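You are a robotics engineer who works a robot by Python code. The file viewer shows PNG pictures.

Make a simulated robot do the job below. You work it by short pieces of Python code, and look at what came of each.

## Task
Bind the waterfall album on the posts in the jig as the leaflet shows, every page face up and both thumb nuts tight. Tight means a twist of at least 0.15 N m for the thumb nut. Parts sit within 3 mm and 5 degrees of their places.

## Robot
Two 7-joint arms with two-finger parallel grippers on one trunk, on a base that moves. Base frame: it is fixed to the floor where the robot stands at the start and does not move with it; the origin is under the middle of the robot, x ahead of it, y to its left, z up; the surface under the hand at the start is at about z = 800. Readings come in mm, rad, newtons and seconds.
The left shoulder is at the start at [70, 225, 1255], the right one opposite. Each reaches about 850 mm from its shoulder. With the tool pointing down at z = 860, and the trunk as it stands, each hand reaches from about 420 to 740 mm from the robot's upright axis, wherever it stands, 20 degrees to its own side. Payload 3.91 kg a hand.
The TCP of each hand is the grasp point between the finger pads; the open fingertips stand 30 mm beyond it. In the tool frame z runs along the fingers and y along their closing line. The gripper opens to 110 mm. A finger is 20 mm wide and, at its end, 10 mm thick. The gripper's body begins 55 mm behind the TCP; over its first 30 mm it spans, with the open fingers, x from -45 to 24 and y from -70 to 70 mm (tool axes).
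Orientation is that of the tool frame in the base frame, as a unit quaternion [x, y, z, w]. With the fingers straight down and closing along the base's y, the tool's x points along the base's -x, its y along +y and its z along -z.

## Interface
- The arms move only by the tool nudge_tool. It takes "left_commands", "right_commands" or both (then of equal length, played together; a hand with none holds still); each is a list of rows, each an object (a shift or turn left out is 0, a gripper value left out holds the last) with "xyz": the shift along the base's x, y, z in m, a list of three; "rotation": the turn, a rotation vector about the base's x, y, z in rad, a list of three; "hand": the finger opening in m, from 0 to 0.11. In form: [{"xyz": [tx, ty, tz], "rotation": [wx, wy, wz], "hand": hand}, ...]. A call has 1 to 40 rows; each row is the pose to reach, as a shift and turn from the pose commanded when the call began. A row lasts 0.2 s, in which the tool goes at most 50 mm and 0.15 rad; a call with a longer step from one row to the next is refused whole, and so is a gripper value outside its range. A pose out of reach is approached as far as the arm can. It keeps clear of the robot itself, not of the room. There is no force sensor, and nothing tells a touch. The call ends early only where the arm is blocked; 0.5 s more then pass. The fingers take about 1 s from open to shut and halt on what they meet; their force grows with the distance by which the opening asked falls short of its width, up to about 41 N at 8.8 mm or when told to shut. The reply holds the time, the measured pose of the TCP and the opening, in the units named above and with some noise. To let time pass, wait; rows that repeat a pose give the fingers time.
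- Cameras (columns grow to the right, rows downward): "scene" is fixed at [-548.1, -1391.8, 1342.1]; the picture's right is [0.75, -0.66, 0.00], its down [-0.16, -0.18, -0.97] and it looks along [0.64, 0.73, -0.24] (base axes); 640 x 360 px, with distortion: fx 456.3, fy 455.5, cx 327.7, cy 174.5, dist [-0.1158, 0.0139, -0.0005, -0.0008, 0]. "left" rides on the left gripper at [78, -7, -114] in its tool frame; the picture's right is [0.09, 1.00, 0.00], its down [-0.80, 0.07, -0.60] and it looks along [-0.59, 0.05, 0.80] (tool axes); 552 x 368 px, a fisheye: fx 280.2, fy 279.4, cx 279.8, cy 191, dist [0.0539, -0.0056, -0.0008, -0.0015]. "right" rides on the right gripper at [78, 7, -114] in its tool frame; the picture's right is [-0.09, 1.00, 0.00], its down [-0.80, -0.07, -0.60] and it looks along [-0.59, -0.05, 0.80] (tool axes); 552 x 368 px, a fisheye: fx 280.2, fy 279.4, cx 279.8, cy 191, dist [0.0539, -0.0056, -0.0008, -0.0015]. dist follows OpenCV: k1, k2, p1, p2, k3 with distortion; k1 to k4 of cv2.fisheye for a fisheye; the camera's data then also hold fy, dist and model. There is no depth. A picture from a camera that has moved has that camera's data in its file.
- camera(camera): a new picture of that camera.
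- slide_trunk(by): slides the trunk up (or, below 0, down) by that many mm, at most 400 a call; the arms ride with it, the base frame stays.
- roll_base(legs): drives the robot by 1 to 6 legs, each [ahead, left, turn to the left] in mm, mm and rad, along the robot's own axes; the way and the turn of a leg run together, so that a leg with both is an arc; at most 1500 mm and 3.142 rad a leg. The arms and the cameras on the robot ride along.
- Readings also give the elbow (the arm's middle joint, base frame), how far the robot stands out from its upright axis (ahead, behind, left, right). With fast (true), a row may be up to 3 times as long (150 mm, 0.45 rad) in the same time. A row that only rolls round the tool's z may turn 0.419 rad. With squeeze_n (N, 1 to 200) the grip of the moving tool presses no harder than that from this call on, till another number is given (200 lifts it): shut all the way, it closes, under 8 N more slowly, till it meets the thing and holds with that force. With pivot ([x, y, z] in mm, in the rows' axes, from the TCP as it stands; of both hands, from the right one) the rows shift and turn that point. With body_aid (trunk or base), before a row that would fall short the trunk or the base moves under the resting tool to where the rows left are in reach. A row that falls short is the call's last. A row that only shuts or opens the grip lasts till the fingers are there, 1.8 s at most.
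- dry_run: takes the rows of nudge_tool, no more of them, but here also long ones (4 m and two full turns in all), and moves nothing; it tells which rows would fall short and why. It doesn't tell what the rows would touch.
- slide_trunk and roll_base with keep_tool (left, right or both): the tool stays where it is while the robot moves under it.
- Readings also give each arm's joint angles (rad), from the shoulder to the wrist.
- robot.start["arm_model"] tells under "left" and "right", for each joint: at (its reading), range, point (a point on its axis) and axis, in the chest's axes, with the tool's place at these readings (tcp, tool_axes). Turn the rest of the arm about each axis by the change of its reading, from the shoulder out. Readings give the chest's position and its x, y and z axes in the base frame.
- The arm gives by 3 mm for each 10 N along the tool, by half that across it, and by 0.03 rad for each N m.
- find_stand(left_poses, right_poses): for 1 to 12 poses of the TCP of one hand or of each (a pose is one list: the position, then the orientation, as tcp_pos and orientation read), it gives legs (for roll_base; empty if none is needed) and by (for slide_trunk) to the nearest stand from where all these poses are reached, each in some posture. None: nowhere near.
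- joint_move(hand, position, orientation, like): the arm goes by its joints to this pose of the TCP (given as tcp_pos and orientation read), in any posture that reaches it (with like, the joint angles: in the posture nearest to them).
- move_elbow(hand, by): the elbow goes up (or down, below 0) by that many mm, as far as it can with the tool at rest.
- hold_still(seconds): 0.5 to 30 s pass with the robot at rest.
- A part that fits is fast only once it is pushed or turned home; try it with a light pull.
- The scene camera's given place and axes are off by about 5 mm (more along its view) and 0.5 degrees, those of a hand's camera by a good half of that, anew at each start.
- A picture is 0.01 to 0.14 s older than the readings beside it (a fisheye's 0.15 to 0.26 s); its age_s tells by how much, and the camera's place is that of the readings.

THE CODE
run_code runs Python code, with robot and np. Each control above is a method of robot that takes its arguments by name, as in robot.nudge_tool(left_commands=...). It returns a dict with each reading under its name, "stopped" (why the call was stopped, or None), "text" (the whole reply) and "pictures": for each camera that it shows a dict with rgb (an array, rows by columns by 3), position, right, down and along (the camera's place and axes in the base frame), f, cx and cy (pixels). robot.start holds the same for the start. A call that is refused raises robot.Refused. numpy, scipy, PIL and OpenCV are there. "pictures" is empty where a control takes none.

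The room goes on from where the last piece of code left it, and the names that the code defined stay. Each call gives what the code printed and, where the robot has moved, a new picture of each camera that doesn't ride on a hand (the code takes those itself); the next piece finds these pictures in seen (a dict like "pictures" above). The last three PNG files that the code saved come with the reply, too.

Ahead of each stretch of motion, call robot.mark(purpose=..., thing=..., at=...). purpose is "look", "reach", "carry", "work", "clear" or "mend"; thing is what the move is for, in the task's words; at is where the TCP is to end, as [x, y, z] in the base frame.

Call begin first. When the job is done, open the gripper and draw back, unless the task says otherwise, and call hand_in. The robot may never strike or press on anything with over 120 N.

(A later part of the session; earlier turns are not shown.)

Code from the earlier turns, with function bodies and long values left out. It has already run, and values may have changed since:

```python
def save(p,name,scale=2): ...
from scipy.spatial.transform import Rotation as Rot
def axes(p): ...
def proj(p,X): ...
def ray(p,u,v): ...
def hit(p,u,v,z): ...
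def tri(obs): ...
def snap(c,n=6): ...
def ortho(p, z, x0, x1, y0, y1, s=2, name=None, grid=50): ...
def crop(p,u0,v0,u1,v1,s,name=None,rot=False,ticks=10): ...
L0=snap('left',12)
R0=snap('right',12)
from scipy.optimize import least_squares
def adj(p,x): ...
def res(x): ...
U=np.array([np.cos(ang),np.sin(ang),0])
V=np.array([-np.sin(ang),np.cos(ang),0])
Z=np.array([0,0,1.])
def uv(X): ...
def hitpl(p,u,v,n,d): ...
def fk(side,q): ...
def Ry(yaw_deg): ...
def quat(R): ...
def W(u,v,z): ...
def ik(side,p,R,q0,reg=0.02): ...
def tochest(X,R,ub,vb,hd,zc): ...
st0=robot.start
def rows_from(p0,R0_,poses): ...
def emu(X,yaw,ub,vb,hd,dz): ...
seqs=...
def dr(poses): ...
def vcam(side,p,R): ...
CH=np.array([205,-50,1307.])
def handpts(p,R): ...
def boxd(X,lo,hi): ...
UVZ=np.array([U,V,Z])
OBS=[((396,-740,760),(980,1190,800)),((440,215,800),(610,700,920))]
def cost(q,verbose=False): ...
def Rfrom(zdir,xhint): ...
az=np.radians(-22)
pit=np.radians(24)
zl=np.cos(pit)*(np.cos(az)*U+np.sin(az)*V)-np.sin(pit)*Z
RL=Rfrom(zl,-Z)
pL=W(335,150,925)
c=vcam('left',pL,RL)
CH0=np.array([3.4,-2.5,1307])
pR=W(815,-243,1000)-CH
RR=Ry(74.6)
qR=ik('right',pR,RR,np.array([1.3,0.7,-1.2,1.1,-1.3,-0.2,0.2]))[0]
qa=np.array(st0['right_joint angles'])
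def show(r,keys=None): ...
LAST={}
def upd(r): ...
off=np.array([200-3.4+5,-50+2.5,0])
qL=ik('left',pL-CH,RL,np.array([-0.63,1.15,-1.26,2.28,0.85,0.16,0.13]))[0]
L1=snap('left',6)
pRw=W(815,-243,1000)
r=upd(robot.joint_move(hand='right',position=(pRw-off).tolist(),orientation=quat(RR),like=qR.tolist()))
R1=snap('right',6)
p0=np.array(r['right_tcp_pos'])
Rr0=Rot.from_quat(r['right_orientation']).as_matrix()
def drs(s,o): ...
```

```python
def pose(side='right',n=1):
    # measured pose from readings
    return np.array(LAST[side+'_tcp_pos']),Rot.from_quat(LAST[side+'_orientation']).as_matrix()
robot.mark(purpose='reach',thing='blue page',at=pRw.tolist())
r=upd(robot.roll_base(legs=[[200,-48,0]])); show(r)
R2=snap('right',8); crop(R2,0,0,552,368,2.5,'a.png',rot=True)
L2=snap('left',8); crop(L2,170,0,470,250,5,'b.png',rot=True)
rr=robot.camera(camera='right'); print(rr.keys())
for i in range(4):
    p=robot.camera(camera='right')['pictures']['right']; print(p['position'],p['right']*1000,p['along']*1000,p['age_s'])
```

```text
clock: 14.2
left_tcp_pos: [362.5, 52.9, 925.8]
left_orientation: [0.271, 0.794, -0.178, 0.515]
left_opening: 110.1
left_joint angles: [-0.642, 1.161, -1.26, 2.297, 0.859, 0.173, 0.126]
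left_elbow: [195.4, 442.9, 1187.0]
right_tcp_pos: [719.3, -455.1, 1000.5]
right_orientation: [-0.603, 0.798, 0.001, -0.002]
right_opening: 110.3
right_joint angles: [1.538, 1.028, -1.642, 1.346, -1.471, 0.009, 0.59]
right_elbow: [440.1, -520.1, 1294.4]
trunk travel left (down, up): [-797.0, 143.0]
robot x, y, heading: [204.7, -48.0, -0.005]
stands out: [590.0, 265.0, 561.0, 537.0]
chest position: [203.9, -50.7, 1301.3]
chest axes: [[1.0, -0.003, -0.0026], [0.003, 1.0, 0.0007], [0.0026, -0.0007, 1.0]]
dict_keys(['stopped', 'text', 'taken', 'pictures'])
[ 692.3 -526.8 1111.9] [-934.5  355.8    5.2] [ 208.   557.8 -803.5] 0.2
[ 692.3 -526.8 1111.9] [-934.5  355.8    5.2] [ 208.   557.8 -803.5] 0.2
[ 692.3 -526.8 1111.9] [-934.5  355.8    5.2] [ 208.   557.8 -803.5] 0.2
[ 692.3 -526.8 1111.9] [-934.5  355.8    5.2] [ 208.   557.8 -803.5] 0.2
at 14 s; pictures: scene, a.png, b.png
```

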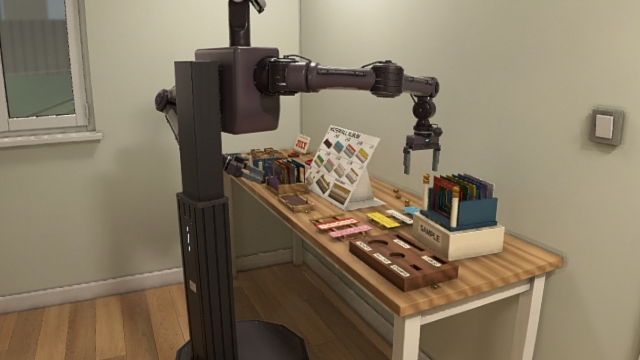

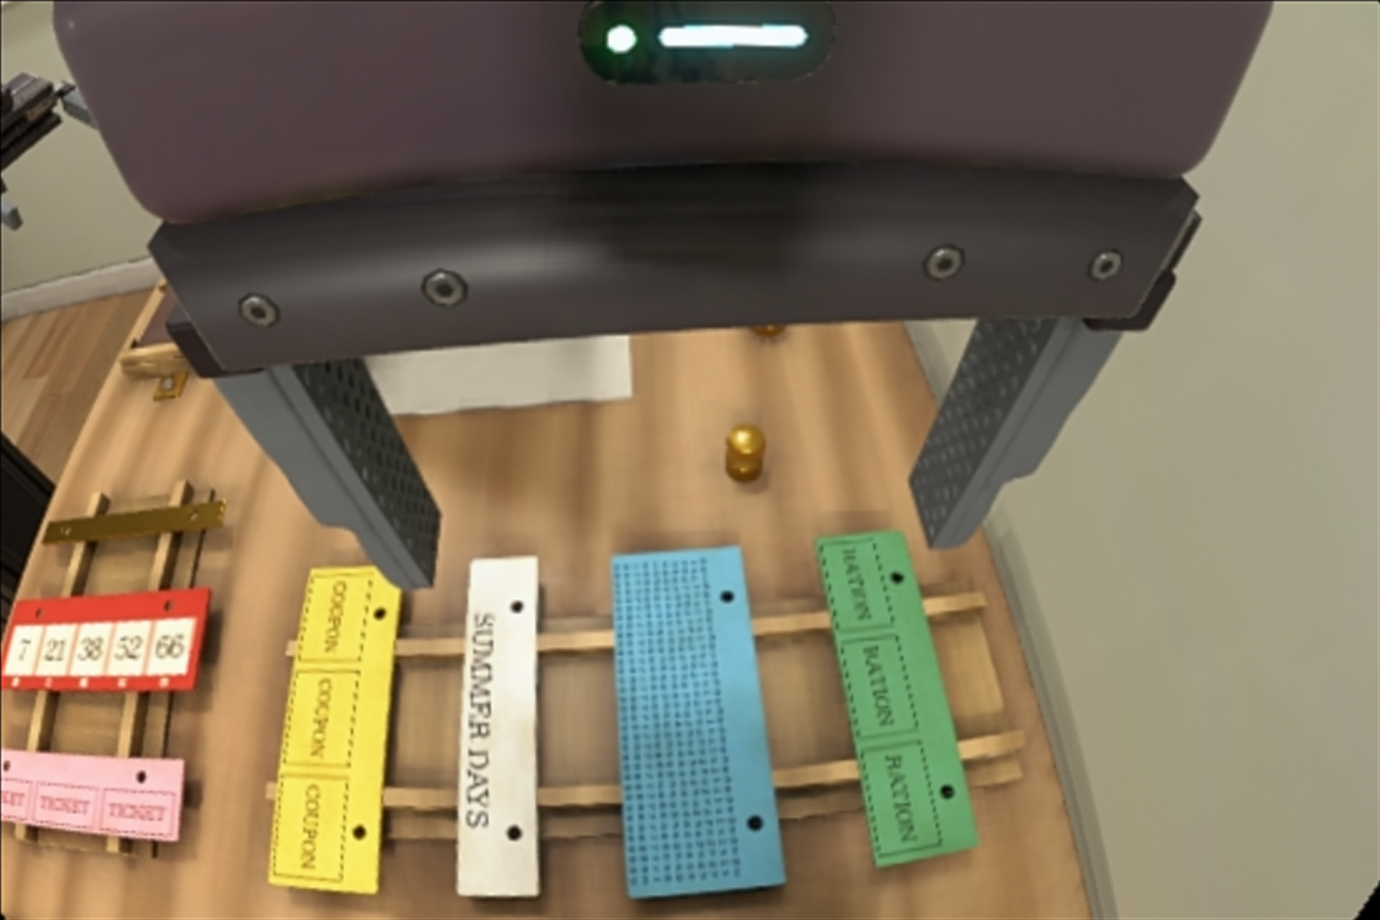

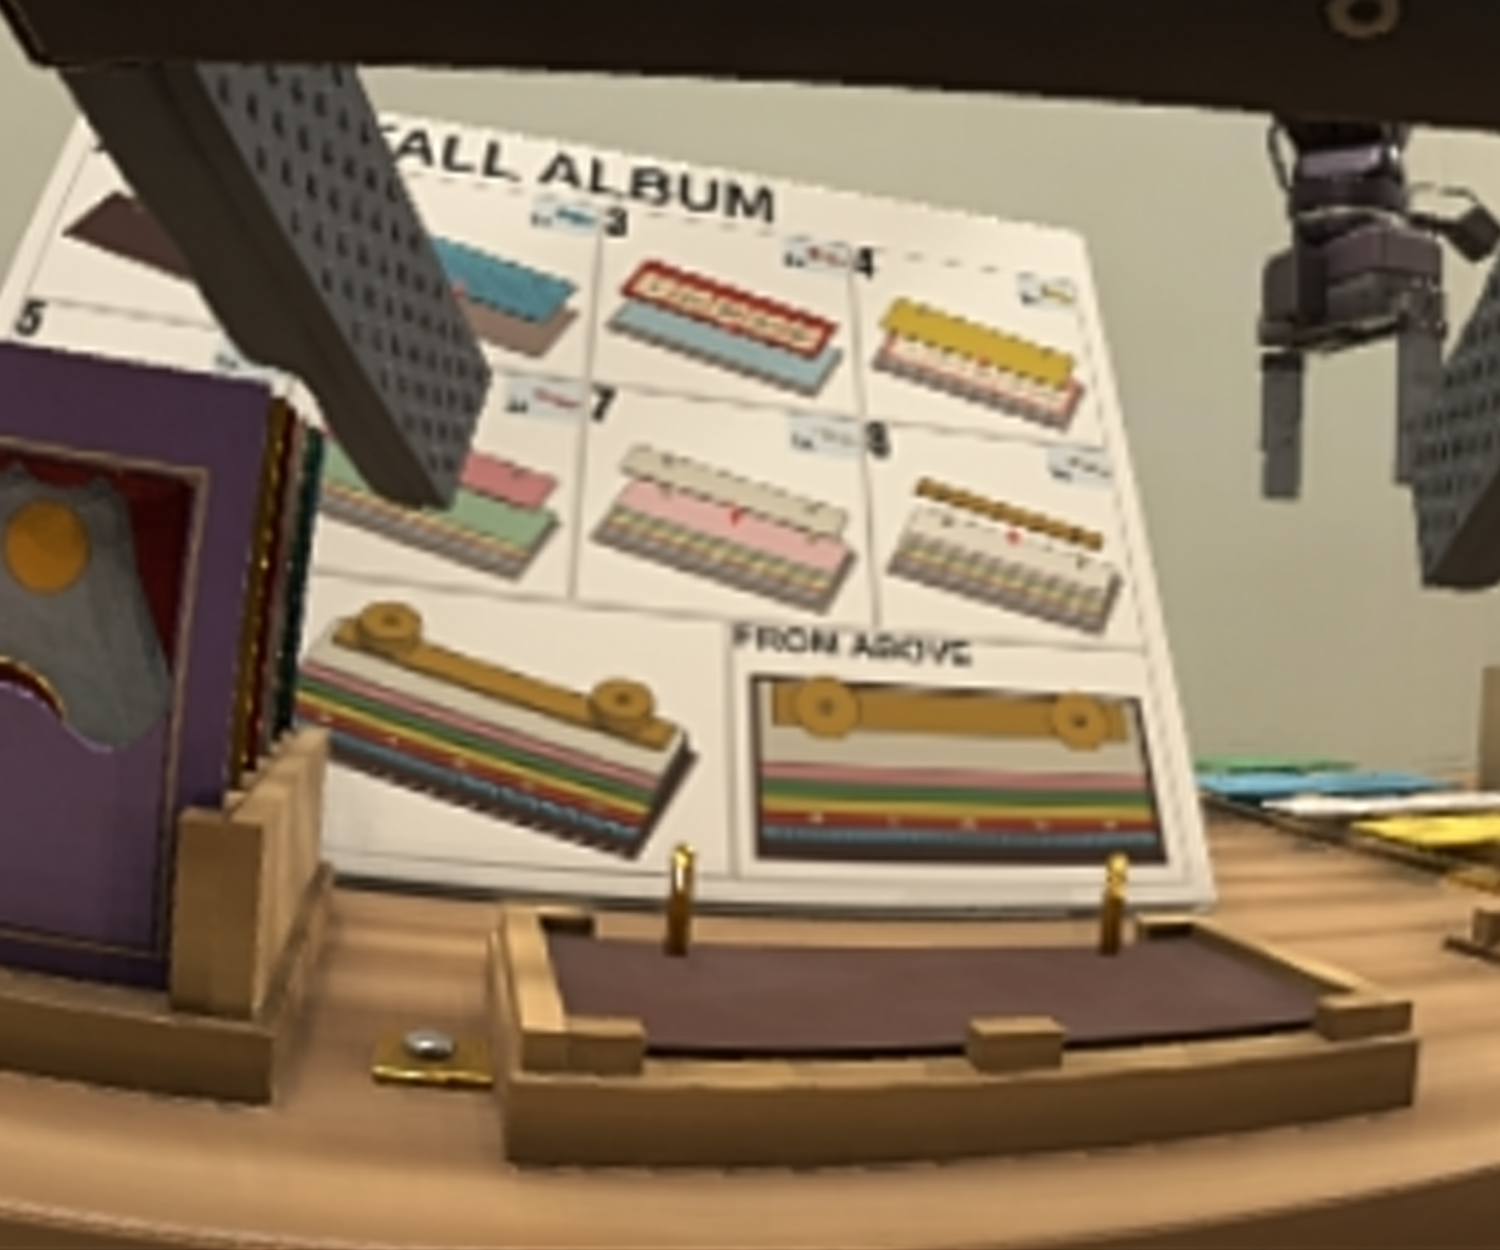

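```python
print(rr['taken'] if not isinstance(rr['taken'],dict) else rr['taken'].keys())
for p,tp,tq in [(R0,st0['right_tcp_pos'],st0['right_orientation']),(R1,[520.9,-403.4,1000.3],[-0.604,0.797,0.001,-0.002]),(R2,LAST['right_tcp_pos'],LAST['right_orientation'])]:
    Rt=Rot.from_quat(tq).as_matrix(); print(Rt.T@(p['position']-np.array(tp)),(axes(p)@Rt*1000).round(1).tolist())
print(repr(LAST['right_tcp_pos']),repr(LAST['right_orientation']))
from scipy.ndimage import map_coordinates, gaussian_filter1d
def samp(p,X):
    q=proj(p,X); im=p['rgb']
    return np.stack([map_coordinates(np.asarray(im[...,c],float),[q[...,1],q[...,0]],order=3,mode='nearest') for c in range(3)],-1)
def hole(p,X,rad=3.0,it=3,ret=False):
    # centre of the spot that differs from the page round it, on the plane z=X[2]
    X=np.array(X,float); g=np.arange(-8,8.01,0.25); A,B=np.meshgrid(g,g,indexing='ij'); rr_=np.hypot(A,B)
    for k in range(it):
        I=samp(p,X+np.stack([A,B,0*A],-1))
        bg=np.median(I[(rr_>rad+1.8)&(rr_<rad+3)],0); D=np.linalg.norm(I-bg,axis=-1)
        m=rr_<(rad+3 if k==0 else rad+1.7); pk=np.percentile(D[m],93)
        w=np.clip((D-0.3*pk)/(0.4*pk),0,1)*m
        X[0]+=(w*A).sum()/w.sum(); X[1]+=(w*B).sum()/w.sum()
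    dia=2*np.sqrt(w.sum()*0.0625/np.pi)
    return (X,proj(p,X),dia)
def un(px,py,s=2.5): return (551.6-px/s,367.6-py/s)
obs={}
init={'R1':{'pinkH1':un(337,793),'pinkH2':un(568,778),'redH1':un(348,603),'redH2':un(553,582),'barH2':un(553,483),'yelH1':un(863,788),'yelH2':un(822,572),'whH1':un(1009,759),'whH2':un(953,555),'blH1':un(1181,720),'blH2':un(1113,538),'grH1':un(1290,682),'grH2':un(1219,520)},
'R2':{'pinkH2':un(141,776),'redH1':un(38,612),'redH2':un(168,605),'yelH1':un(359,832),'yelH2':un(379,613),'whH1':un(514,833),'whH2':un(517,607),'blH1':un(755,823),'blH2':un(727,597),'grH1':un(947,792),'grH2':un(897,578)},
'R0':{'pinkH1':(340.5,52.3),'pinkH2':(327.8,112.6),'redH1':(395.2,64),'redH2':(378.7,120.8),'barH1':(424.3,73),'barH2':(406.5,127.4),'yelH1':(302.3,170.5),'yelH2':(353.1,179.1),'whH1':(294.8,198.4),'whH2':(342.8,205.5)},
'L0':{'pinkH1':(62.3,63.2),'pinkH2':(64.8,116.8),'redH1':(106.4,70.6),'redH2':(105.8,126),'barH1':(136.2,77.6),'barH2':(133,134),'yelH1':(62.3,166.8),'yelH2':(102.9,180.6),'whH1':(65.7,191.2),'whH2':(104.2,204.4)}}
PIC={'R0':R0,'R1':R1,'R2':R2,'L0':L0}
for pk,d in init.items():
    for k,q in d.items():
        X,px,dia=hole(PIC[pk],hit(PIC[pk],*q,816.5)); obs[(pk,k)]=px; print(pk,k,X[:2],px-q,round(dia,1))
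```

```text
[  77.94    8.17 -114.03] [[-86.8, 996.2, 1.7], [-800.6, -68.7, -595.3], [-592.9, -53.0, 803.5]]
[  77.88    7.73 -113.42] [[-87.6, 996.2, -0.6], [-798.8, -70.6, -597.5], [-595.2, -51.9, 801.9]]
[  76.57    6.84 -111.22] [[-87.1, 996.2, -1.3], [-799.0, -70.6, -597.2], [-595.0, -50.9, 802.1]]
[719.3, -455.1, 1000.5] [-0.603, 0.798, 0.001, -0.002]
R1 pinkH1 [ 365.27 -393.53] [ 0.02 -0.06] 5.8
R1 pinkH2 [ 465.21 -415.21] [ 0.26 -0.37] 5.8
R1 redH1 [ 384.88 -303.48] [0.06 0.05] 6.8
R1 redH2 [ 484.93 -325.36] [ 0.19 -0.18] 6.2
R1 barH2 [ 499.3  -270.93] [0.45 0.02] 6.8
R1 yelH1 [ 577.32 -463.72] [-0.07 -0.07] 5.6
R1 yelH2 [ 605.41 -365.78] [-0.13 -0.17] 5.5
R1 whH1 [ 642.61 -481.36] [-0.02  0.19] 5.6
R1 whH2 [ 670.95 -382.65] [0.1  0.17] 6.0
R1 blH1 [ 735.12 -510.21] [0.21 0.41] 5.9
R1 blH2 [ 763.57 -411.96] [-0.24  0.22] 6.1
R1 grH1 [ 814.74 -532.59] [0.1 0.1] 5.9
R1 grH2 [ 843.24 -433.82] [-0.45  0.53] 5.7
R2 pinkH2 [ 460.49 -415.09] [ 0.03 -0.22] 5.6
R2 redH1 [ 379.82 -303.91] [-0.08 -0.24] 5.7
R2 redH2 [ 479.38 -325.5 ] [ 0.2  -0.16] 5.7
R2 yelH1 [ 572.07 -463.4 ] [ 0.   -0.02] 5.7
R2 yelH2 [ 600.37 -365.52] [-0.21 -0.14] 5.7
R2 whH1 [ 637.01 -480.98] [0.05 0.08] 5.7
R2 whH2 [ 665.31 -383.23] [0.13 0.22] 5.5
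R2 blH1 [ 729.2 -509.7] [0.17 0.08] 6.0
R2 blH2 [ 757.51 -411.94] [0.08 0.27] 5.6
R2 grH1 [ 807.89 -531.7 ] [0.12 0.24] 5.9
R2 grH2 [ 836.1  -433.73] [0.16 0.23] 5.6
R0 pinkH1 [ 365.24 -393.26] [0.06 0.05] 5.7
R0 pinkH2 [ 464.32 -414.79] [ 0.1  -0.04] 5.7
R0 redH1 [ 384.7  -303.79] [-0.01  0.07] 6.2
R0 redH2 [ 484.03 -325.57] [0.  0.2] 6.7
R0 barH1 [ 399.07 -249.86] [0.12 0.29] 6.2
R0 barH2 [ 498.49 -271.41] [-0.01  0.22] 6.3
R0 yelH1 [ 575.16 -462.9 ] [-0.08  0.08] 5.8
R0 yelH2 [ 603.05 -365.48] [-0.09  0.21] 5.9
R0 whH1 [ 639.55 -480.45] [-0.02  0.06] 6.1
R0 whH2 [ 667.23 -382.9 ] [-0.12  0.08] 6.2
L0 pinkH1 [ 367.21 -393.95] [-0.19 -0.01] 5.5
L0 pinkH2 [ 465.88 -414.94] [-0.15  0.1 ] 5.6
L0 redH1 [ 386.44 -305.18] [-0.08 -0.09] 5.9
L0 redH2 [ 484.91 -326.14] [-0.07  0.14] 5.8
L0 barH1 [ 400.49 -252.7 ] [-0.26  0.16] 6.4
L0 barH2 [ 499.81 -274.31] [-0.34  0.28] 6.4
L0 yelH1 [ 576.36 -461.93] [-0.06  0.12] 5.6
L0 yelH2 [ 604.11 -365.51] [-0.01  0.07] 5.3
L0 whH1 [ 640.72 -479.38] [-0.04  0.13] 5.7
L0 whH2 [ 668.09 -382.49] [0.16 0.27] 5.8
at 14 s; pictures: none, as the robot has not moved
```

```python
a=robot.camera(camera='right')['pictures']['right']['rgb'].astype(float); b=robot.camera(camera='right')['pictures']['right']['rgb'].astype(float); print('frame diff',np.std(a-b))
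# commanded pose bookkeeping
CMD={'p':np.array([719.3,-455.1,1000.5]),'R':Rot.from_quat(LAST['right_orientation']).as_matrix(),'hand':110}
def campose(p,side='right'):
    # tool pose implied by a picture's camera data (nominal mount)
    R=axes(p).T@CAMN[side]['R']; return np.array(p['position'])-R@CAMN[side]['t'],R
def nominal(sg):
    t=np.array([78,7*sg,-114.]); return t
CAMN={'right':{'t':np.array([78,7,-114.]),'R':None},'left':{'t':np.array([78,-7,-114.]),'R':None}}
Rm=np.array([[-87.2,996.2,0],[-799.4,-70,-596.7],[-594.4,-52,802.5]])/1000; u_,s_,v_=np.linalg.svd(Rm); CAMN['right']['R']=u_@v_
M=np.diag([1,-1,1.]); CAMN['left']['R']=np.diag([-1,1,1.])@CAMN['right']['R']@M
def yawof(R): return (np.degrees(np.arctan2(-R[1,0],-R[0,0]))+90)%360-90
def tilt(R): return np.array([R[:,2]@U,R[:,2]@V])*1000
for p in (R0,R1,R2):
    t,R=campose(p); print(t,yawof(R),tilt(R))
for p in (L0,L1,L2):
    t,R=campose(p,'left'); print(t,Rot.from_matrix(R).as_quat()*1000)
def smooth_path(way,step=35,astep=0.13,ease=True):
    # way: list of (p,R); returns poses along a rounded polyline with eased ends
    P=np.array([w[0] for w in way]); Rs=[w[1] for w in way]
    L=[0]
    for i in range(1,len(way)):
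        L.append(L[-1]+max(np.linalg.norm(P[i]-P[i-1]),Rot.from_matrix(Rs[i]@Rs[i-1].T).magnitude()*step/astep,1e-6))
    L=np.array(L); n=max(1,int(np.ceil(L[-1]/step*(1.3 if ease else 1))))
    t=np.arange(1,n+1)/n
    if ease and n>2:
        a=0.23; vm=1/(1-a); t=np.where(t<a,vm*t*t/(2*a),np.where(t>1-a,1-vm*(1-t)**2/(2*a),vm*(t-a/2)))
    out=[]
    for s in t*L[-1]:
        i=min(max(np.searchsorted(L,s),1),len(L)-1); f=(s-L[i-1])/(L[i]-L[i-1])
        out.append((P[i-1]+f*(P[i]-P[i-1]),Rot.from_rotvec(Rot.from_matrix(Rs[i]@Rs[i-1].T).as_rotvec()*f).as_matrix()@Rs[i-1]))
    return out
def play(poses,hands=None,quiet=False,**kw):
    rows=rows_from(CMD['p'],CMD['R'],poses)
    if hands is not None:
        for r_,h in zip(rows,hands):
            if h is not None: r_['hand']=float(h)/1000
    r=upd(robot.nudge_tool(right_commands=rows,**kw))
    CMD['p'],CMD['R']=poses[-1][0].copy(),poses[-1][1].copy()
    t,R=pose()
    if r['stopped']: print('STOPPED',r['stopped'],r['text'])
    if not quiet: print('t',r['clock'],'tcp uv',uv(t),'err',uv(t-CMD['p']),'yaw',round(yawof(R),2),'tilt',tilt(R).round(),'open',r['right_opening'],'q',np.array(r['right_joint angles']),'chest',r['chest position'][2])
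    return r
def go(way,hand=None,step=35,hand_from=0.0,**kw):
    poses=smooth_path([(CMD['p'],CMD['R'])]+way,step)
    hands=None
    if hand is not None:
        k=int(hand_from*len(poses)); hands=[None]*k+[hand]*(len(poses)-k); CMD['hand']=hand
    return play(poses,hands,**kw)
CMD['p'],CMD['R']=campose(R2)
h1=hit(R2,*obs[('R2','blH1')],817); h2=hit(R2,*obs[('R2','blH2')],817)
d=(h2-h1)/np.linalg.norm(h2-h1); n=np.cross(d,Z); yawB=np.degrees(np.arctan2(d[1],d[0])); print(yawB,n)
cB=(h1+h2)/2-n*21; print(cB,uv(cB))
robot.mark(purpose='reach',thing='blue page',at=[cB[0],cB[1],843])
r=go([(np.array([cB[0],cB[1],885.]),Ry(yawB))],hand=82)
print(r['text'])
R3=snap('right',6); crop(R3,0,0,552,260,2.8,'a.png',ticks=20); print(campose(R3)[0],r['right_tcp_pos'],yawof(campose(R3)[1]),tilt(campose(R3)[1]))
```

```text
frame diff 2.465226528601533
[ 373.24 -486.87 1141.59] -0.08934251916087987 [-3.88 -0.58]
[ 520.24 -402.97  999.8 ] 74.29044647602484 [-4.46 -0.91]
[ 719.71 -453.65  997.77] 74.16054428675824 [-5.25 -1.24]
[ 373.61  -32.05 1113.39] [  -0.5  1000.      1.18   -0.79]
[163.16 102.87 923.17] [ 270.01  794.85 -176.67  513.9 ]
[362.04  52.88 924.12] [ 271.29  794.33 -176.83  513.99]
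73.84940799564913 [ 0.96 -0.28  0.  ]
[ 723.1  -455.09  817.  ] [ 817.99 -246.73  817.  ]
t 15.7 tcp uv [ 819.32 -245.54  884.5 ] err [ 1.34  1.19 -0.5 ] yaw 73.58 tilt [1. 7.] open 82.0 q [ 1.45  0.92 -1.92  1.2  -1.13  0.09  0.6 ] chest 1299.1
clock: 15.7
left_tcp_pos: [362.0, 53.2, 925.7]
left_orientation: [0.271, 0.794, -0.178, 0.515]
left_opening: 110.1
left_joint angles: [-0.646, 1.164, -1.262, 2.304, 0.86, 0.173, 0.122]
left_elbow: [194.3, 445.1, 1184.5]
right_tcp_pos: [724.7, -454.3, 884.5]
right_orientation: [-0.599, 0.801, 0.002, 0.003]
right_opening: 82.0
right_joint angles: [1.452, 0.915, -1.915, 1.204, -1.131, 0.087, 0.604]
right_elbow: [464.8, -501.6, 1268.3]
right joints allow a turn about the tool's z of: [2.618, -3.84]
trunk travel left (down, up): [-797.0, 143.0]
robot x, y, heading: [204.6, -47.9, -0.005]
stands out: [586.0, 265.0, 562.0, 523.0]
chest position: [202.9, -49.5, 1299.1]
chest axes: [[1.0, -0.003, -0.0022], [0.003, 1.0, 0.0005], [0.0022, -0.0005, 1.0]]
[ 725.43 -453.48  884.41] [724.7, -454.3, 884.5] 73.58356162223498 [-0.63  1.46]
at 16 s; pictures: scene, a.png
```

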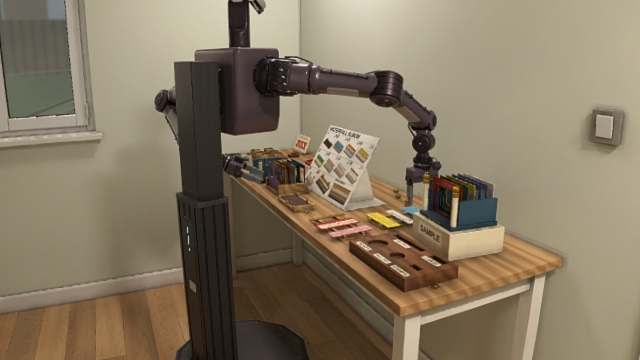

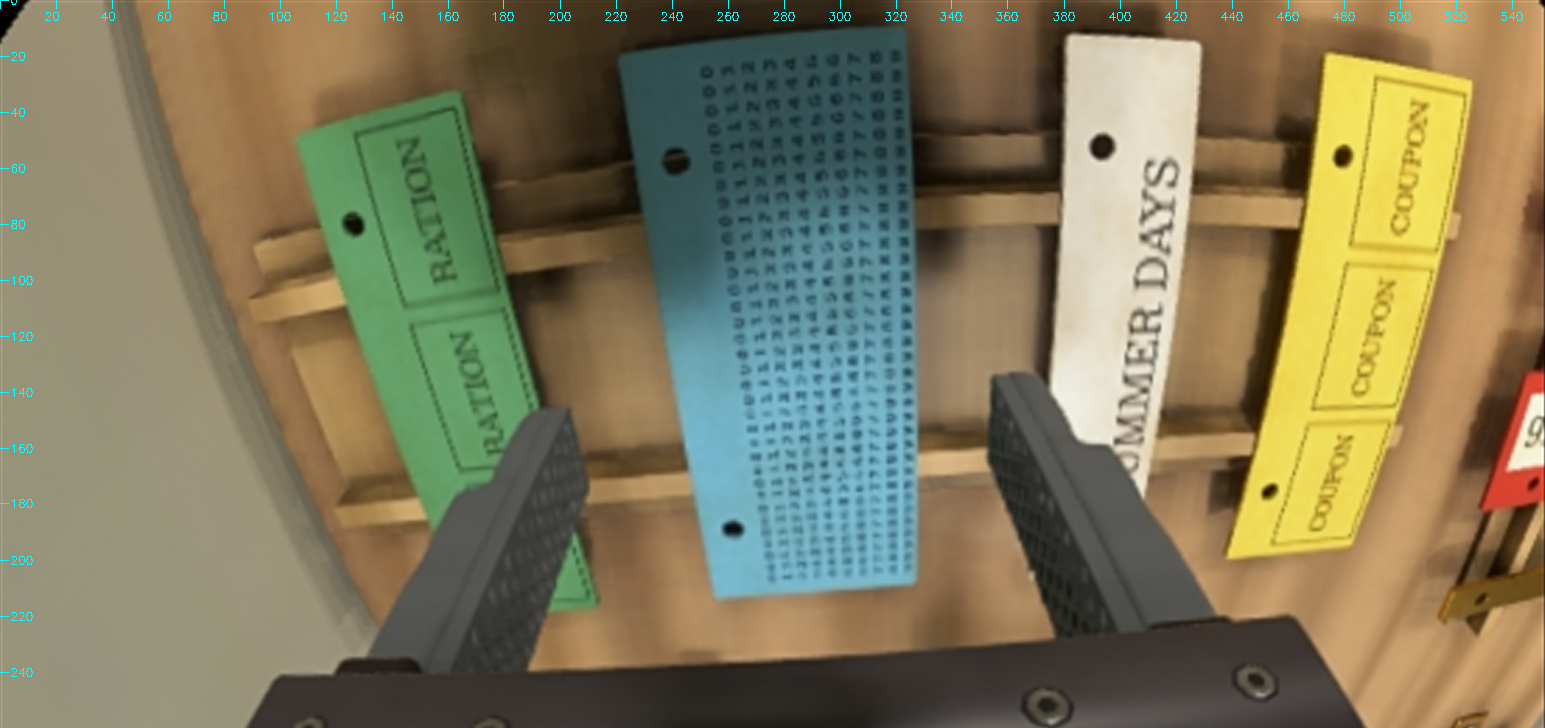

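```python
PIC['R3']=R3
for k,q in {'grH1':(353/2.8,224/2.8),'blH1':(676/2.8,161/2.8),'blH2':(733/2.8,529/2.8),'whH1':(1102/2.8,146/2.8),'yelH1':(1343/2.8,156/2.8),'yelH2':(1270/2.8,491/2.8)}.items():
    X,px,dia=hole(R3,hit(R3,*q,816.5)); obs[('R3',k)]=px; print(k,X,px-q,round(dia,2))
def corr(p,side,x,base=None):
    # x: mount correction (rotvec in tool frame, shift in tool frame)
    t,R=campose(p,side); q=dict(p)
    if base is not None:
        Rb=Rot.from_euler('z',base[2]).as_matrix(); o=np.array([200,-50,0.]); t=Rb@(t-o)+o+[base[0],base[1],0]; R=Rb@R
    q['position']=t+R@(CAMN[side]['t']+x[3:6]); q['right'],q['down'],q['along']=CAMN[side]['R']@Rot.from_rotvec(x[:3]).as_matrix().T@R.T
    return q
names=sorted({k for _,k in obs}); X0={}
for (pk,k),q in obs.items(): X0.setdefault(k,hit(PIC[pk],*q,816.5))
def ba_res(x,pn):
    xr,xl,b=x[:6],x[6:12],x[12:15]; pe=x[15:15+6*len(PIC)].reshape(-1,6); Xs=dict(zip(names,x[15+6*len(PIC):].reshape(-1,3)))
    C={}
    for i,(pk,p) in enumerate(PIC.items()):
        C[pk]=adj(corr(p,'left',xl) if pk[0]=='L' else corr(p,'right',xr,b if pk not in('R0','R1') else None),pe[i])
    r=[(proj(C[pk],Xs[k])-q)/0.2 for (pk,k),q in obs.items()]
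    sp=[np.linalg.norm(Xs[k+'H1']-Xs[k+'H2']) for k in('pink','red','bar','yel','wh','bl','gr')]
    zs=[Xs[k][2] for k in names if not k.startswith('bar')]
    return np.r_[np.concatenate(r),xr[:3]/0.005,xr[3:]/2,xl[:3]/0.005,xl[3:]/2,b/[8,8,0.01],(pe/np.r_[[pn*0.004]*3,[pn]*3]).ravel(),(np.array(sp)-np.mean(sp))/0.1,(np.array(zs)-np.mean(zs))/0.3]
for pn in (0.01,0.5):
    x0=np.r_[np.zeros(15+6*len(PIC)),np.concatenate([X0[k] for k in names])]
    s=least_squares(ba_res,x0,args=(pn,),x_scale='jac'); x=s.x
    print('pn',pn,'cost',s.cost,'rms px',np.sqrt(np.mean(s.fun[:2*len(obs)]**2))*.2)
    print(' xr',x[:3]*1000,x[3:6],'xl',x[6:9]*1000,x[9:12],'base',x[12:14],x[14]*1000)
    print(x[15:15+6*len(PIC)].reshape(-1,6)*[1000,1000,1000,1,1,1])
    Xs=dict(zip(names,x[15+6*len(PIC):].reshape(-1,3))); print({k:Xs[k].round(1).tolist() for k in names}); print('spacing',np.linalg.norm(Xs['blH1']-Xs['blH2']))
crop(R3,160,130,230,200,14,'a.png',ticks=5); crop(R3,340,120,410,190,14,'b.png',ticks=5)
t,R=campose(R3)
for sy in(-1,1): print([proj(R3,t+R@np.array([sx_,sy*yy,30])).round(1).tolist() for sx_,yy in((10,41),(-10,41),(10,51))])
```

```text
grH1 [ 810.19 -529.07  816.5 ] [ 0.07 -0.  ] 5.9
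blH1 [ 730.31 -506.86  816.5 ] [-0.19  0.12] 6.05
blH2 [ 758.85 -407.62  816.5 ] [-0.1  -0.11] 5.62
whH1 [ 636.69 -477.78  816.5 ] [-0.04  0.14] 6.12
yelH1 [ 570.75 -460.03  816.5 ] [-0.15  0.06] 5.89
yelH2 [ 599.48 -360.89  816.5 ] [-0.33  0.02] 5.64
pn 0.01 cost 75.33993203492348 rms px 0.21821489399690883
 xr [ -1.71 -17.91  -5.76] [ 3.6  -1.6   1.63] xl [ 3.3  -2.05 -2.75] [ 0.15 -1.04 -2.42] base [2.43 2.7 ] -2.1816848679284577
[[ 0.    0.01 -0.   -0.    0.   -0.  ]
 [-0.    0.    0.    0.   -0.    0.  ]
 [ 0.03 -0.01 -0.    0.    0.    0.  ]
 [-0.   -0.    0.   -0.   -0.    0.  ]
 [-0.02  0.01  0.   -0.   -0.   -0.  ]]
{'barH1': [400.9, -253.2, 822.9], 'barH2': [499.2, -273.6, 824.2], 'blH1': [731.3, -506.9, 822.3], 'blH2': [759.0, -410.4, 822.6], 'grH1': [808.0, -528.0, 822.6], 'grH2': [836.4, -431.7, 822.6], 'pinkH1': [368.7, -394.7, 822.1], 'pinkH2': [467.0, -415.3, 822.0], 'redH1': [387.2, -305.9, 822.5], 'redH2': [485.4, -326.7, 822.5], 'whH1': [641.2, -479.1, 822.4], 'whH2': [668.4, -382.5, 822.7], 'yelH1': [577.3, -462.2, 822.1], 'yelH2': [604.3, -365.5, 822.7]}
spacing 100.34992436575922
pn 0.5 cost 11.484915296973162 rms px 0.07115523135608333
 xr [-0.39 -4.44 -1.45] [-0.38  0.59  1.17] xl [ 2.23 -0.65  1.17] [-0.07 -0.41 -1.19] base [0.97 0.2 ] -1.1448472090711472
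[[-0.25 -0.26 -0.13  0.02  0.02 -0.03]
 [-0.15  1.94  0.39 -0.03  0.01 -0.3 ]
 [ 1.91 -1.6   0.3   0.07  0.6   0.34]
 [-0.36 -0.1  -0.19  0.   -0.03  0.07]
 [-1.25 -0.15 -0.34 -0.07 -0.6  -0.09]]
{'barH1': [399.7, -252.4, 822.1], 'barH2': [497.8, -273.7, 822.6], 'blH1': [729.3, -507.4, 821.0], 'blH2': [757.2, -411.0, 821.0], 'grH1': [806.7, -528.9, 821.1], 'grH2': [834.6, -432.5, 821.2], 'pinkH1': [366.7, -393.6, 821.1], 'pinkH2': [464.9, -414.6, 820.9], 'redH1': [385.8, -305.1, 821.2], 'redH2': [483.9, -326.4, 821.2], 'whH1': [638.7, -479.2, 821.1], 'whH2': [666.3, -382.7, 821.0], 'yelH1': [574.8, -462.0, 821.0], 'yelH2': [602.4, -365.6, 820.9]}
spacing 100.35464293010678
[[207.7, 142.6], [214.9, 171.3], [191.7, 144.4]]
[[349.9, 131.4], [348.5, 161.4], [366.9, 130.6]]
at 16 s; pictures: a.png, b.png
```

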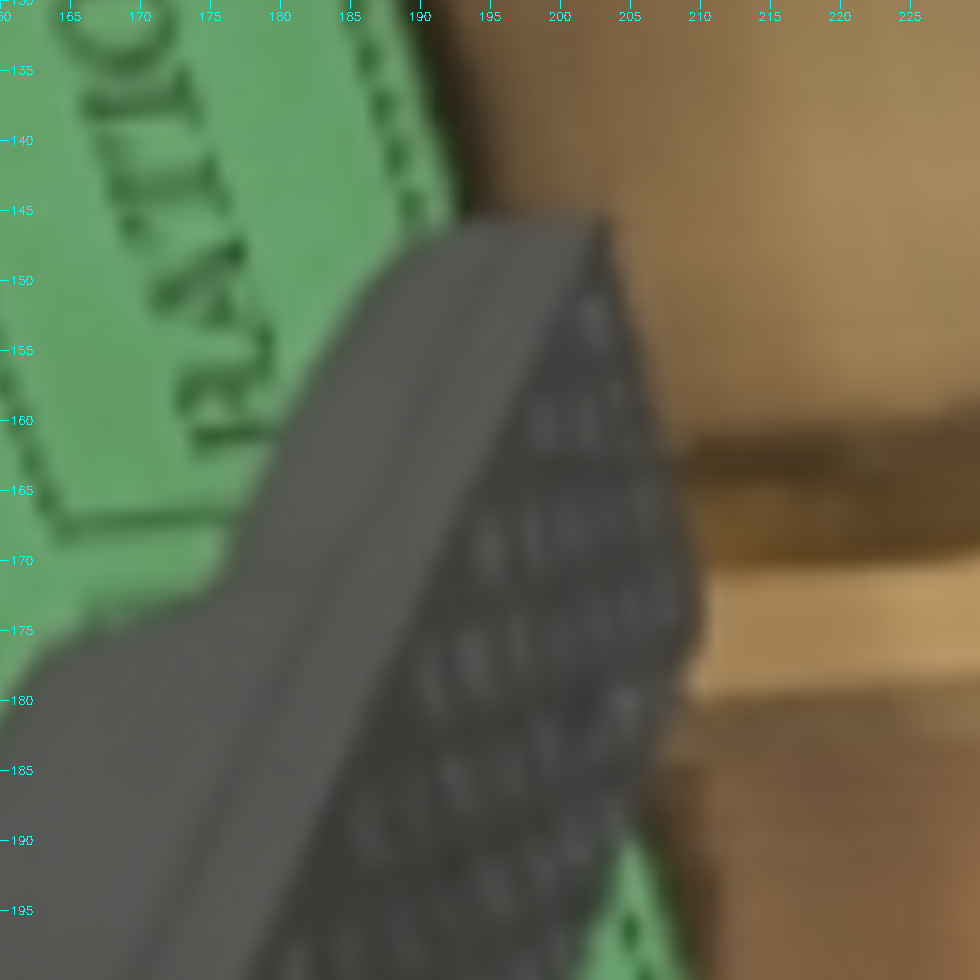

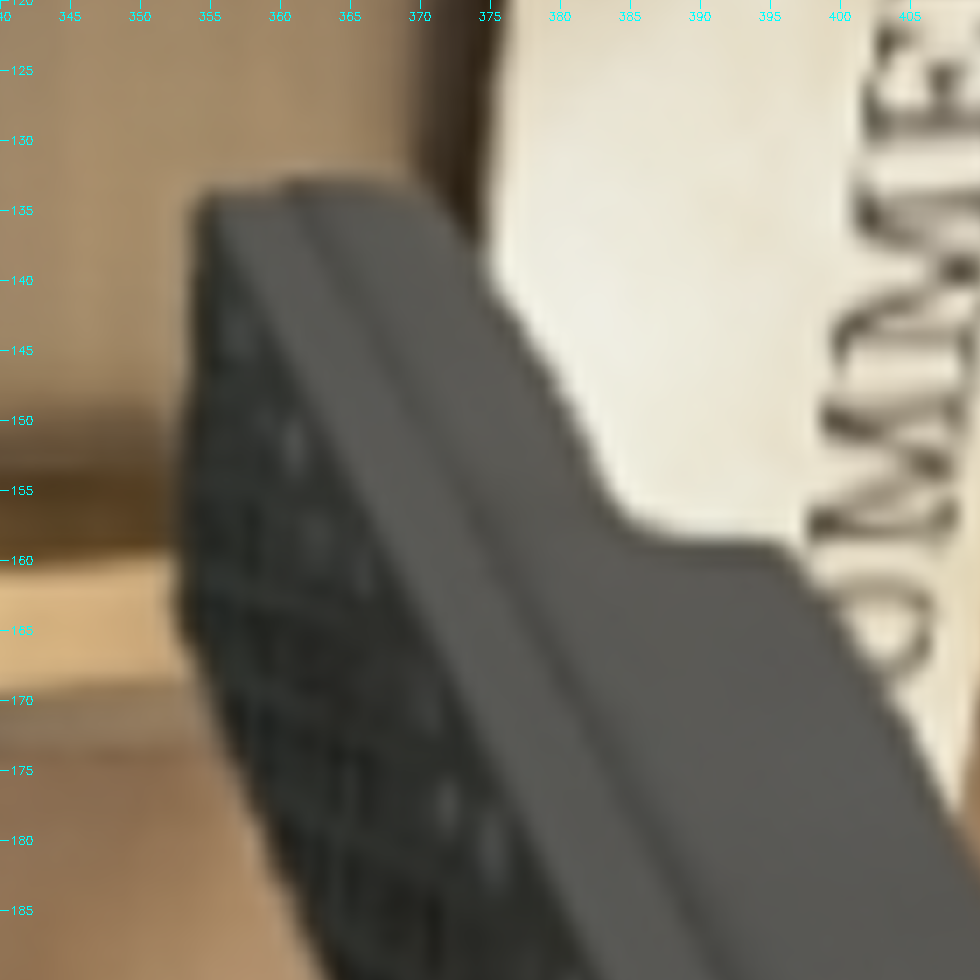

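```python
crop(R2,135,130,205,200,14,'a.png',ticks=5); crop(R2,365,120,435,190,14,'b.png',ticks=5)
t,R=campose(R2)
for sy in(-1,1): print([proj(R2,t+R@np.array([sx_,sy*yy,30])).round(1).tolist() for sx_,yy in((10,55.15),(-10,55.15),(10,65.15))])
```

```text
[[185.2, 145.1], [193.4, 173.2], [169.9, 147.0]]
[[373.8, 130.3], [370.9, 160.1], [390.1, 129.6]]
at 16 s; pictures: a.png, b.png
```

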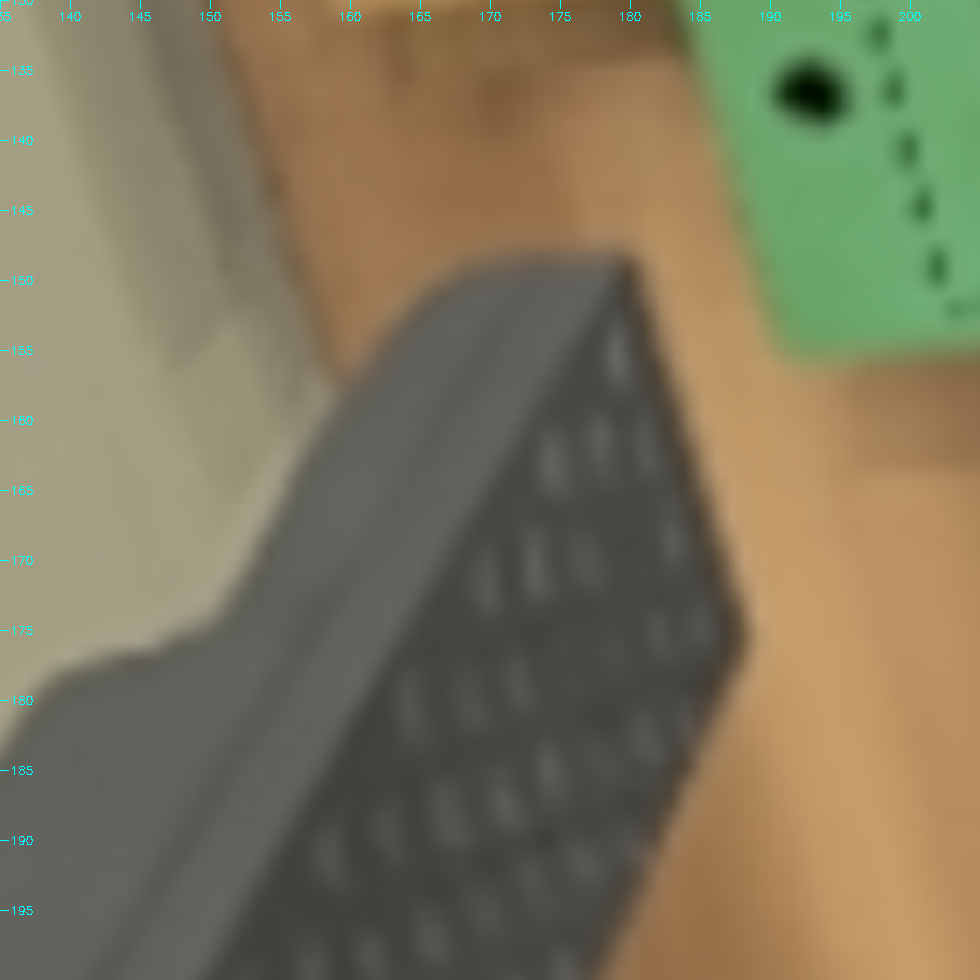

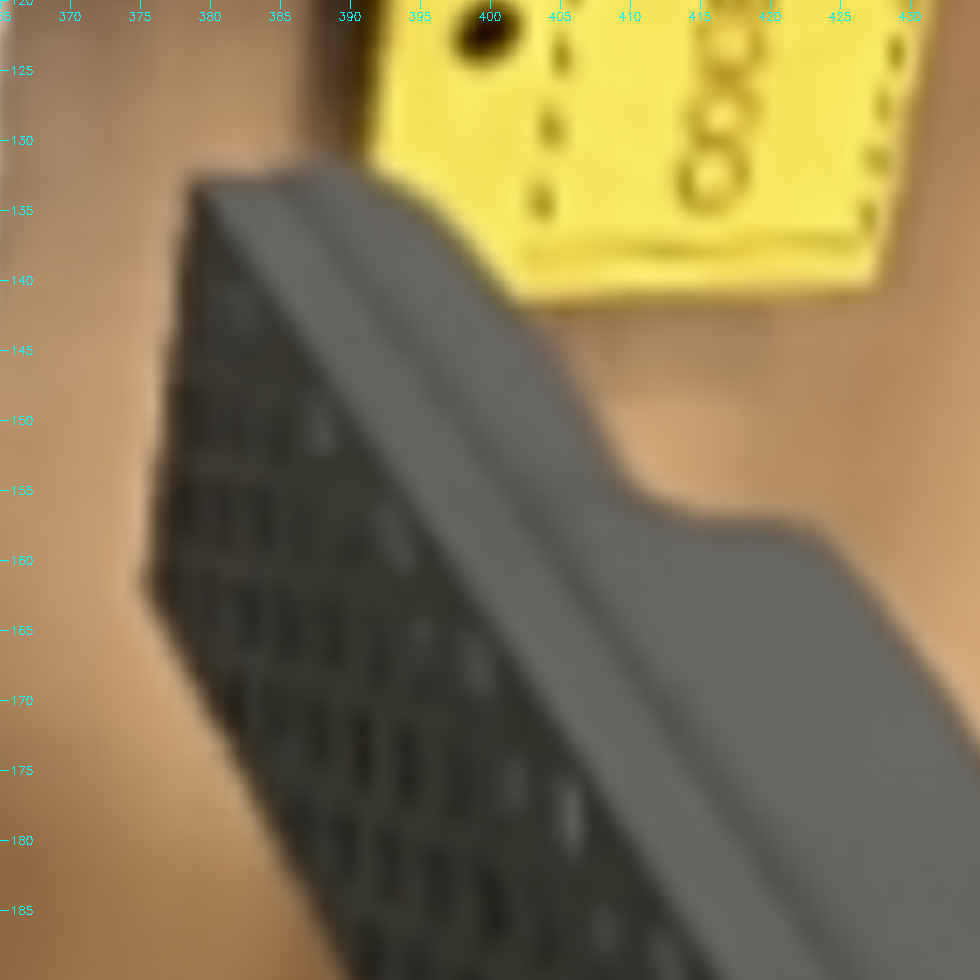

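```python
TC=vcam('right',np.zeros(3),np.eye(3)); TC['position']=CAMN['right']['t'].copy(); TC['right'],TC['down'],TC['along']=CAMN['right']['R']   # right camera in the tool frame
fo=[(110.3,-1,10,(180.3,147.8)),(110.3,-1,-10,(188.6,175.8)),(110.3,1,10,(378.4,132.4)),(110.3,1,-10,(375.1,162)),(82,-1,10,(203.3,145.3)),(82,-1,-10,(210.5,174.5)),(82,1,10,(354,133.6)),(82,1,-10,(352.5,164))]
def fr(x): return np.concatenate([proj(TC,np.array([x[0],x[1],x[2]])+Rot.from_euler('z',x[4]).apply([xx*x[5],sy*(o/2+x[3]),0]))-q for o,sy,xx,q in fo])
s=least_squares(fr,[0,0,30,0,0,1]); print(s.x,np.degrees(s.x[4]),s.fun)
def edge(p,A,B,nrm,w=3.0,n=25,step=0.1):
    # offsets along nrm of the strongest colour change across the segment A-B
    ts=np.linspace(0,1,n); g=np.arange(-w,w+1e-6,step)
    base=A+ts[:,None]*(B-A); I=samp(p,base[:,None,:]+g[None,:,None]*nrm)
    G=np.linalg.norm(gaussian_filter1d(I,2.5,axis=1,order=1,mode='nearest'),axis=-1)
    i=G.argmax(1); return base+g[i][:,None]*nrm,g[i],G.max(1)
def pagefit(p,h1,h2,z,width,hd=10,L=150,show=True):
    h1=hole(p,[h1[0],h1[1],z]); h2=hole(p,[h2[0],h2[1],z]); d=h2[0]-h1[0]; sp=np.linalg.norm(d); d/=sp; n=np.cross(d,Z); m=(h1[0]+h2[0])/2
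    o={}
    for nm,A,B,nr in [('spine',m+n*hd-d*68,m+n*hd+d*68,n),('fore',m+n*(hd-width)-d*68,m+n*(hd-width)+d*68,n),('e1',m-d*L/2+n*(hd-3),m-d*L/2+n*(hd-width+3),d),('e2',m+d*L/2+n*(hd-3),m+d*L/2+n*(hd-width+3),d)]:
        _,g,_=edge(p,A,B,nr); o[nm]=(np.median(g),np.median(g[:8]),np.median(g[-8:]))
    if show: print('spacing',round(sp,2),'dia',round(h1[2],2),round(h2[2],2),'mid',uv(m),'yaw',round(np.degrees(np.arctan2(d[1],d[0])),2),{k:np.round(v,2).tolist() for k,v in o.items()})
    return m,d,n,sp,o
m,d,n,sp,o=pagefit(R3,hit(R3,*obs[('R3','blH1')],822.2),hit(R3,*obs[('R3','blH2')],822.2),822.2,60)
_=pagefit(R3,hit(R3,*obs[('R3','yelH1')],822.2),hit(R3,*obs[('R3','yelH2')],822.2),822.2,50)
for k,w_ in (('gr',44),('wh',32),('yel',50),('bl',60)):
    _=pagefit(R2,hit(R2,*obs[('R2',k+'H1')],821.7),hit(R2,*obs[('R2',k+'H2')],821.7),821.7,w_)
for k,w_ in (('red',56),('pink',38)):
    _=pagefit(R1,hit(R1,*obs[('R1',k+'H1')],823),hit(R1,*obs[('R1',k+'H2')],823),823,w_)
```

```text
[ 0.79 -0.12 25.61  1.51  0.    0.99] 0.03652696751757517 [-0.09  0.09  0.22  0.19 -0.    0.03  0.12  0.37 -0.19  0.04  0.08 -0.39  0.07 -0.08 -0.19 -0.26]
spacing 100.02 dia 5.86 5.45 mid [ 838.4  -245.59  822.2 ] yaw 73.96 {'spine': [-1.0, -1.0, -1.0], 'fore': [-1.2, -1.3, -1.25], 'e1': [-0.2, -0.2, -0.1], 'e2': [0.2, 0.2, 0.3]}
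spacing 99.98 dia 5.7 5.47 mid [ 677.45 -242.92  822.2 ] yaw 73.84 {'spine': [-1.0, -1.0, -1.0], 'fore': [-1.2, -1.25, 1.55], 'e1': [-0.1, -0.05, -0.1], 'e2': [0.1, 0.3, -0.1]}
spacing 100.15 dia 5.78 5.48 mid [ 918.67 -248.45  821.7 ] yaw 73.94 {'spine': [-0.9, -0.95, -0.8], 'fore': [-0.7, -0.2, -0.6], 'e1': [-0.1, -0.1, -0.1], 'e2': [-0.1, 0.3, -2.25]}
spacing 99.98 dia 5.65 5.4 mid [ 743.67 -245.09  821.7 ] yaw 73.85 {'spine': [-0.9, -0.75, -0.9], 'fore': [-1.2, -1.2, -1.1], 'e1': [-0.2, -0.1, -0.2], 'e2': [0.6, 0.8, 0.7]}
spacing 100.1 dia 5.59 5.64 mid [ 677.56 -245.32  821.7 ] yaw 73.87 {'spine': [-0.8, -0.8, -0.9], 'fore': [-1.3, -1.4, 0.6], 'e1': [-0.2, -0.1, -0.25], 'e2': [0.0, -0.7, 0.05]}
spacing 99.99 dia 5.87 5.49 mid [ 838.48 -248.23  821.7 ] yaw 73.85 {'spine': [-1.0, -0.95, -1.2], 'fore': [-1.3, -1.3, -1.05], 'e1': [-0.2, -0.25, -0.3], 'e2': [0.2, 0.35, 0.0]}
spacing 100.17 dia 6.71 6.1 mid [ 504.95 -190.71  823.  ] yaw -12.34 {'spine': [-2.2, -1.95, -2.35], 'fore': [-0.3, 1.4, -0.85], 'e1': [-1.2, 0.1, -1.35], 'e2': [0.4, 0.35, -2.5]}
spacing 100.04 dia 5.7 5.66 mid [ 509.77 -280.64  823.  ] yaw -12.24 {'spine': [-2.2, -2.25, -2.0], 'fore': [0.1, -1.65, 0.5], 'e1': [-0.1, -0.1, 0.2], 'e2': [0.2, -0.15, 0.8]}
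at 16 s; pictures: none, as the robot has not moved
```

```python
GZ=21.5; FX=np.array([0.8,-0.12,0])
def aim(p,tgt,yaw,gain=1.0):
    # commanded pose that brings the tool (as picture p sees it) to tgt, yaw
    t,R=campose(p); return CMD['p']+(tgt-t)*gain, Rot.from_euler('z',(yaw-yawof(R))*gain,degrees=True).as_matrix()@CMD['R']
yawB=np.degrees(np.arctan2(d[1],d[0])); tgt=m-n*21.1+Z*GZ-Ry(yawB)@FX
gp,gR=aim(R3,tgt,yawB); print(uv(gp-CMD['p']))
robot.mark(purpose='reach',thing='blue page',at=tgt.tolist())
r=go([(gp+Z*15,gR),(gp,gR)],hand=74,step=18)
R4=snap('right',6); crop(R4,120,0,440,260,4,'a.png',ticks=20)
def held(p,h1,h2,sp=100.0,verbose=True):
    # holes (pixel guesses) -> their places in the tool frame, page taken as square to the tool
    t,R=campose(p); q=dict(TC); q['rgb']=p['rgb']; z=GZ
    for it in range(3):
        a=hole(q,hit(q,*h1,z)); b=hole(q,hit(q,*h2,z)); h1,h2=a[1],b[1]
        z=-114+(z+114)*sp/np.linalg.norm(a[0]-b[0])
    A=hit(q,*h1,z); B=hit(q,*h2,z)
    if verbose: print('holes in tool',A,B,'px',h1,h2,'dia',round(a[2],2),round(b[2],2),'skew deg',round(np.degrees((A[1]-B[1])/100),2))
    return A,B
def guess(w): return proj(TC,np.array([50.8,-(w/2-9),GZ])),proj(TC,np.array([-49.2,-(w/2-9),GZ]))
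A,B=held(R4,*guess(60))
```

```text
[ -2.62   0.01 -40.71]
t 16.8 tcp uv [ 814.43 -245.85  847.5 ] err [-0.94  0.87  3.21] yaw 74.15 tilt [1. 4.] open 74.0 q [ 1.37  0.88 -1.92  1.15 -1.05  0.08  0.58] chest 1299.1
holes in tool [ 50.31 -23.71  23.67] [-49.69 -23.88  23.67] px [222.2   73.08] [250.74 223.62] dia 5.95 5.6 skew deg 0.1
at 17 s; pictures: scene, a.png
```

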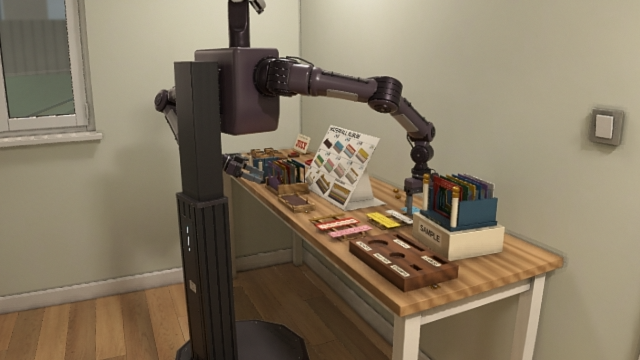

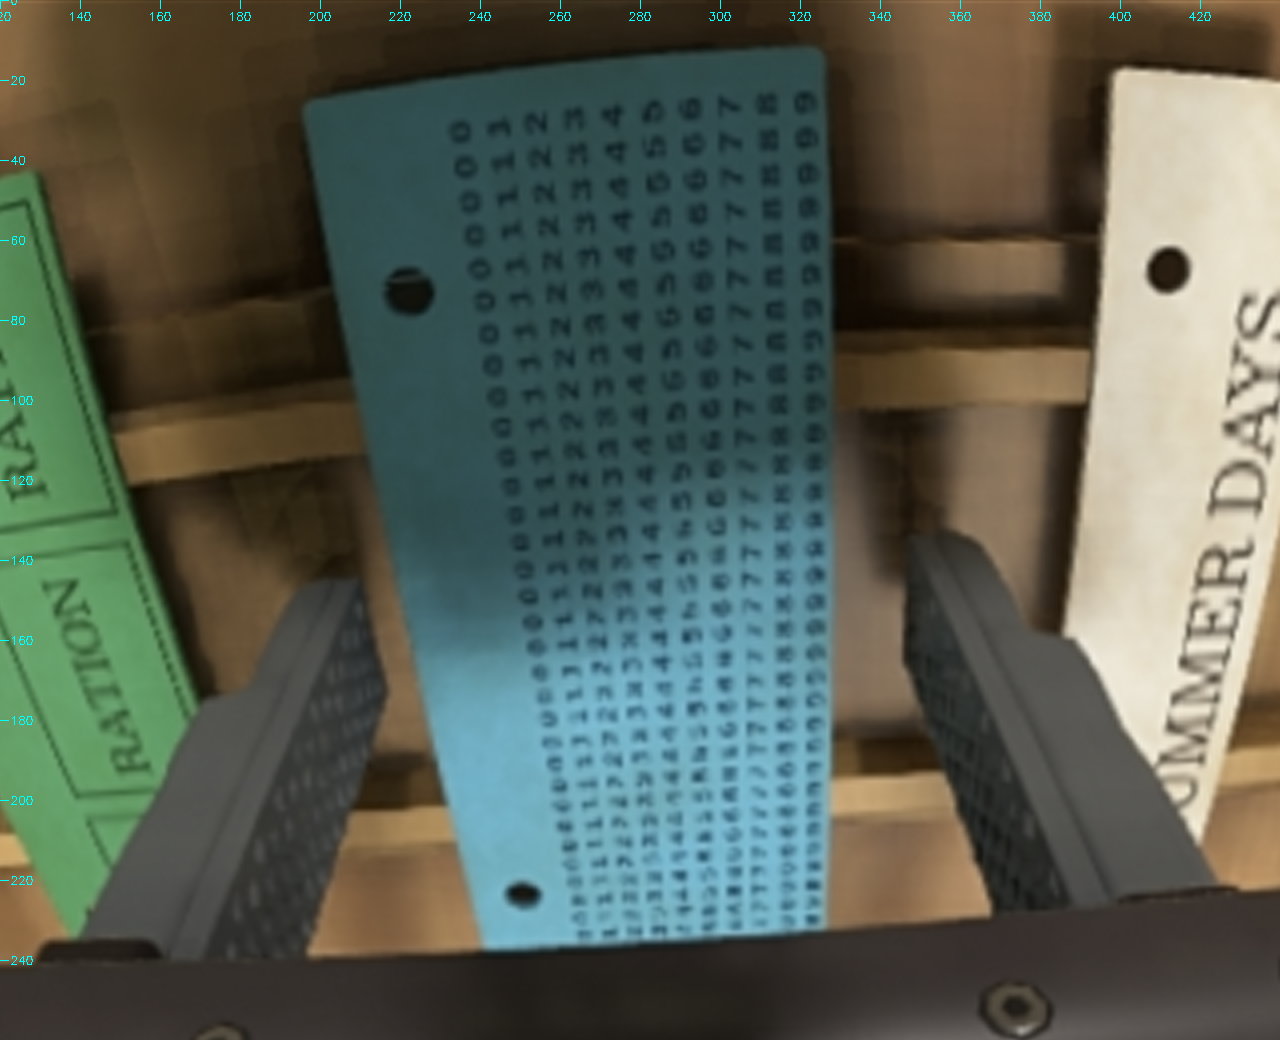

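```python
print(uv(campose(R4)[0]),uv(tgt),uv(CMD['p']))
R4=snap('right',4); print(uv(campose(R4)[0]),tilt(campose(R4)[1]),yawof(campose(R4)[1]))
A,B=held(R4,*guess(60))
```

```text
[ 814.46 -246.5   845.63] [ 817.19 -244.55  843.7 ] [ 815.37 -246.72  844.29]
[ 814.46 -246.5   845.63] [0.91 2.92] 74.04615237612944
holes in tool [ 50.3  -23.71  23.67] [-49.7  -23.88  23.67] px [222.19  73.09] [250.74 223.63] dia 5.95 5.59 skew deg 0.1
at 17 s; pictures: none, as the robot has not moved
```

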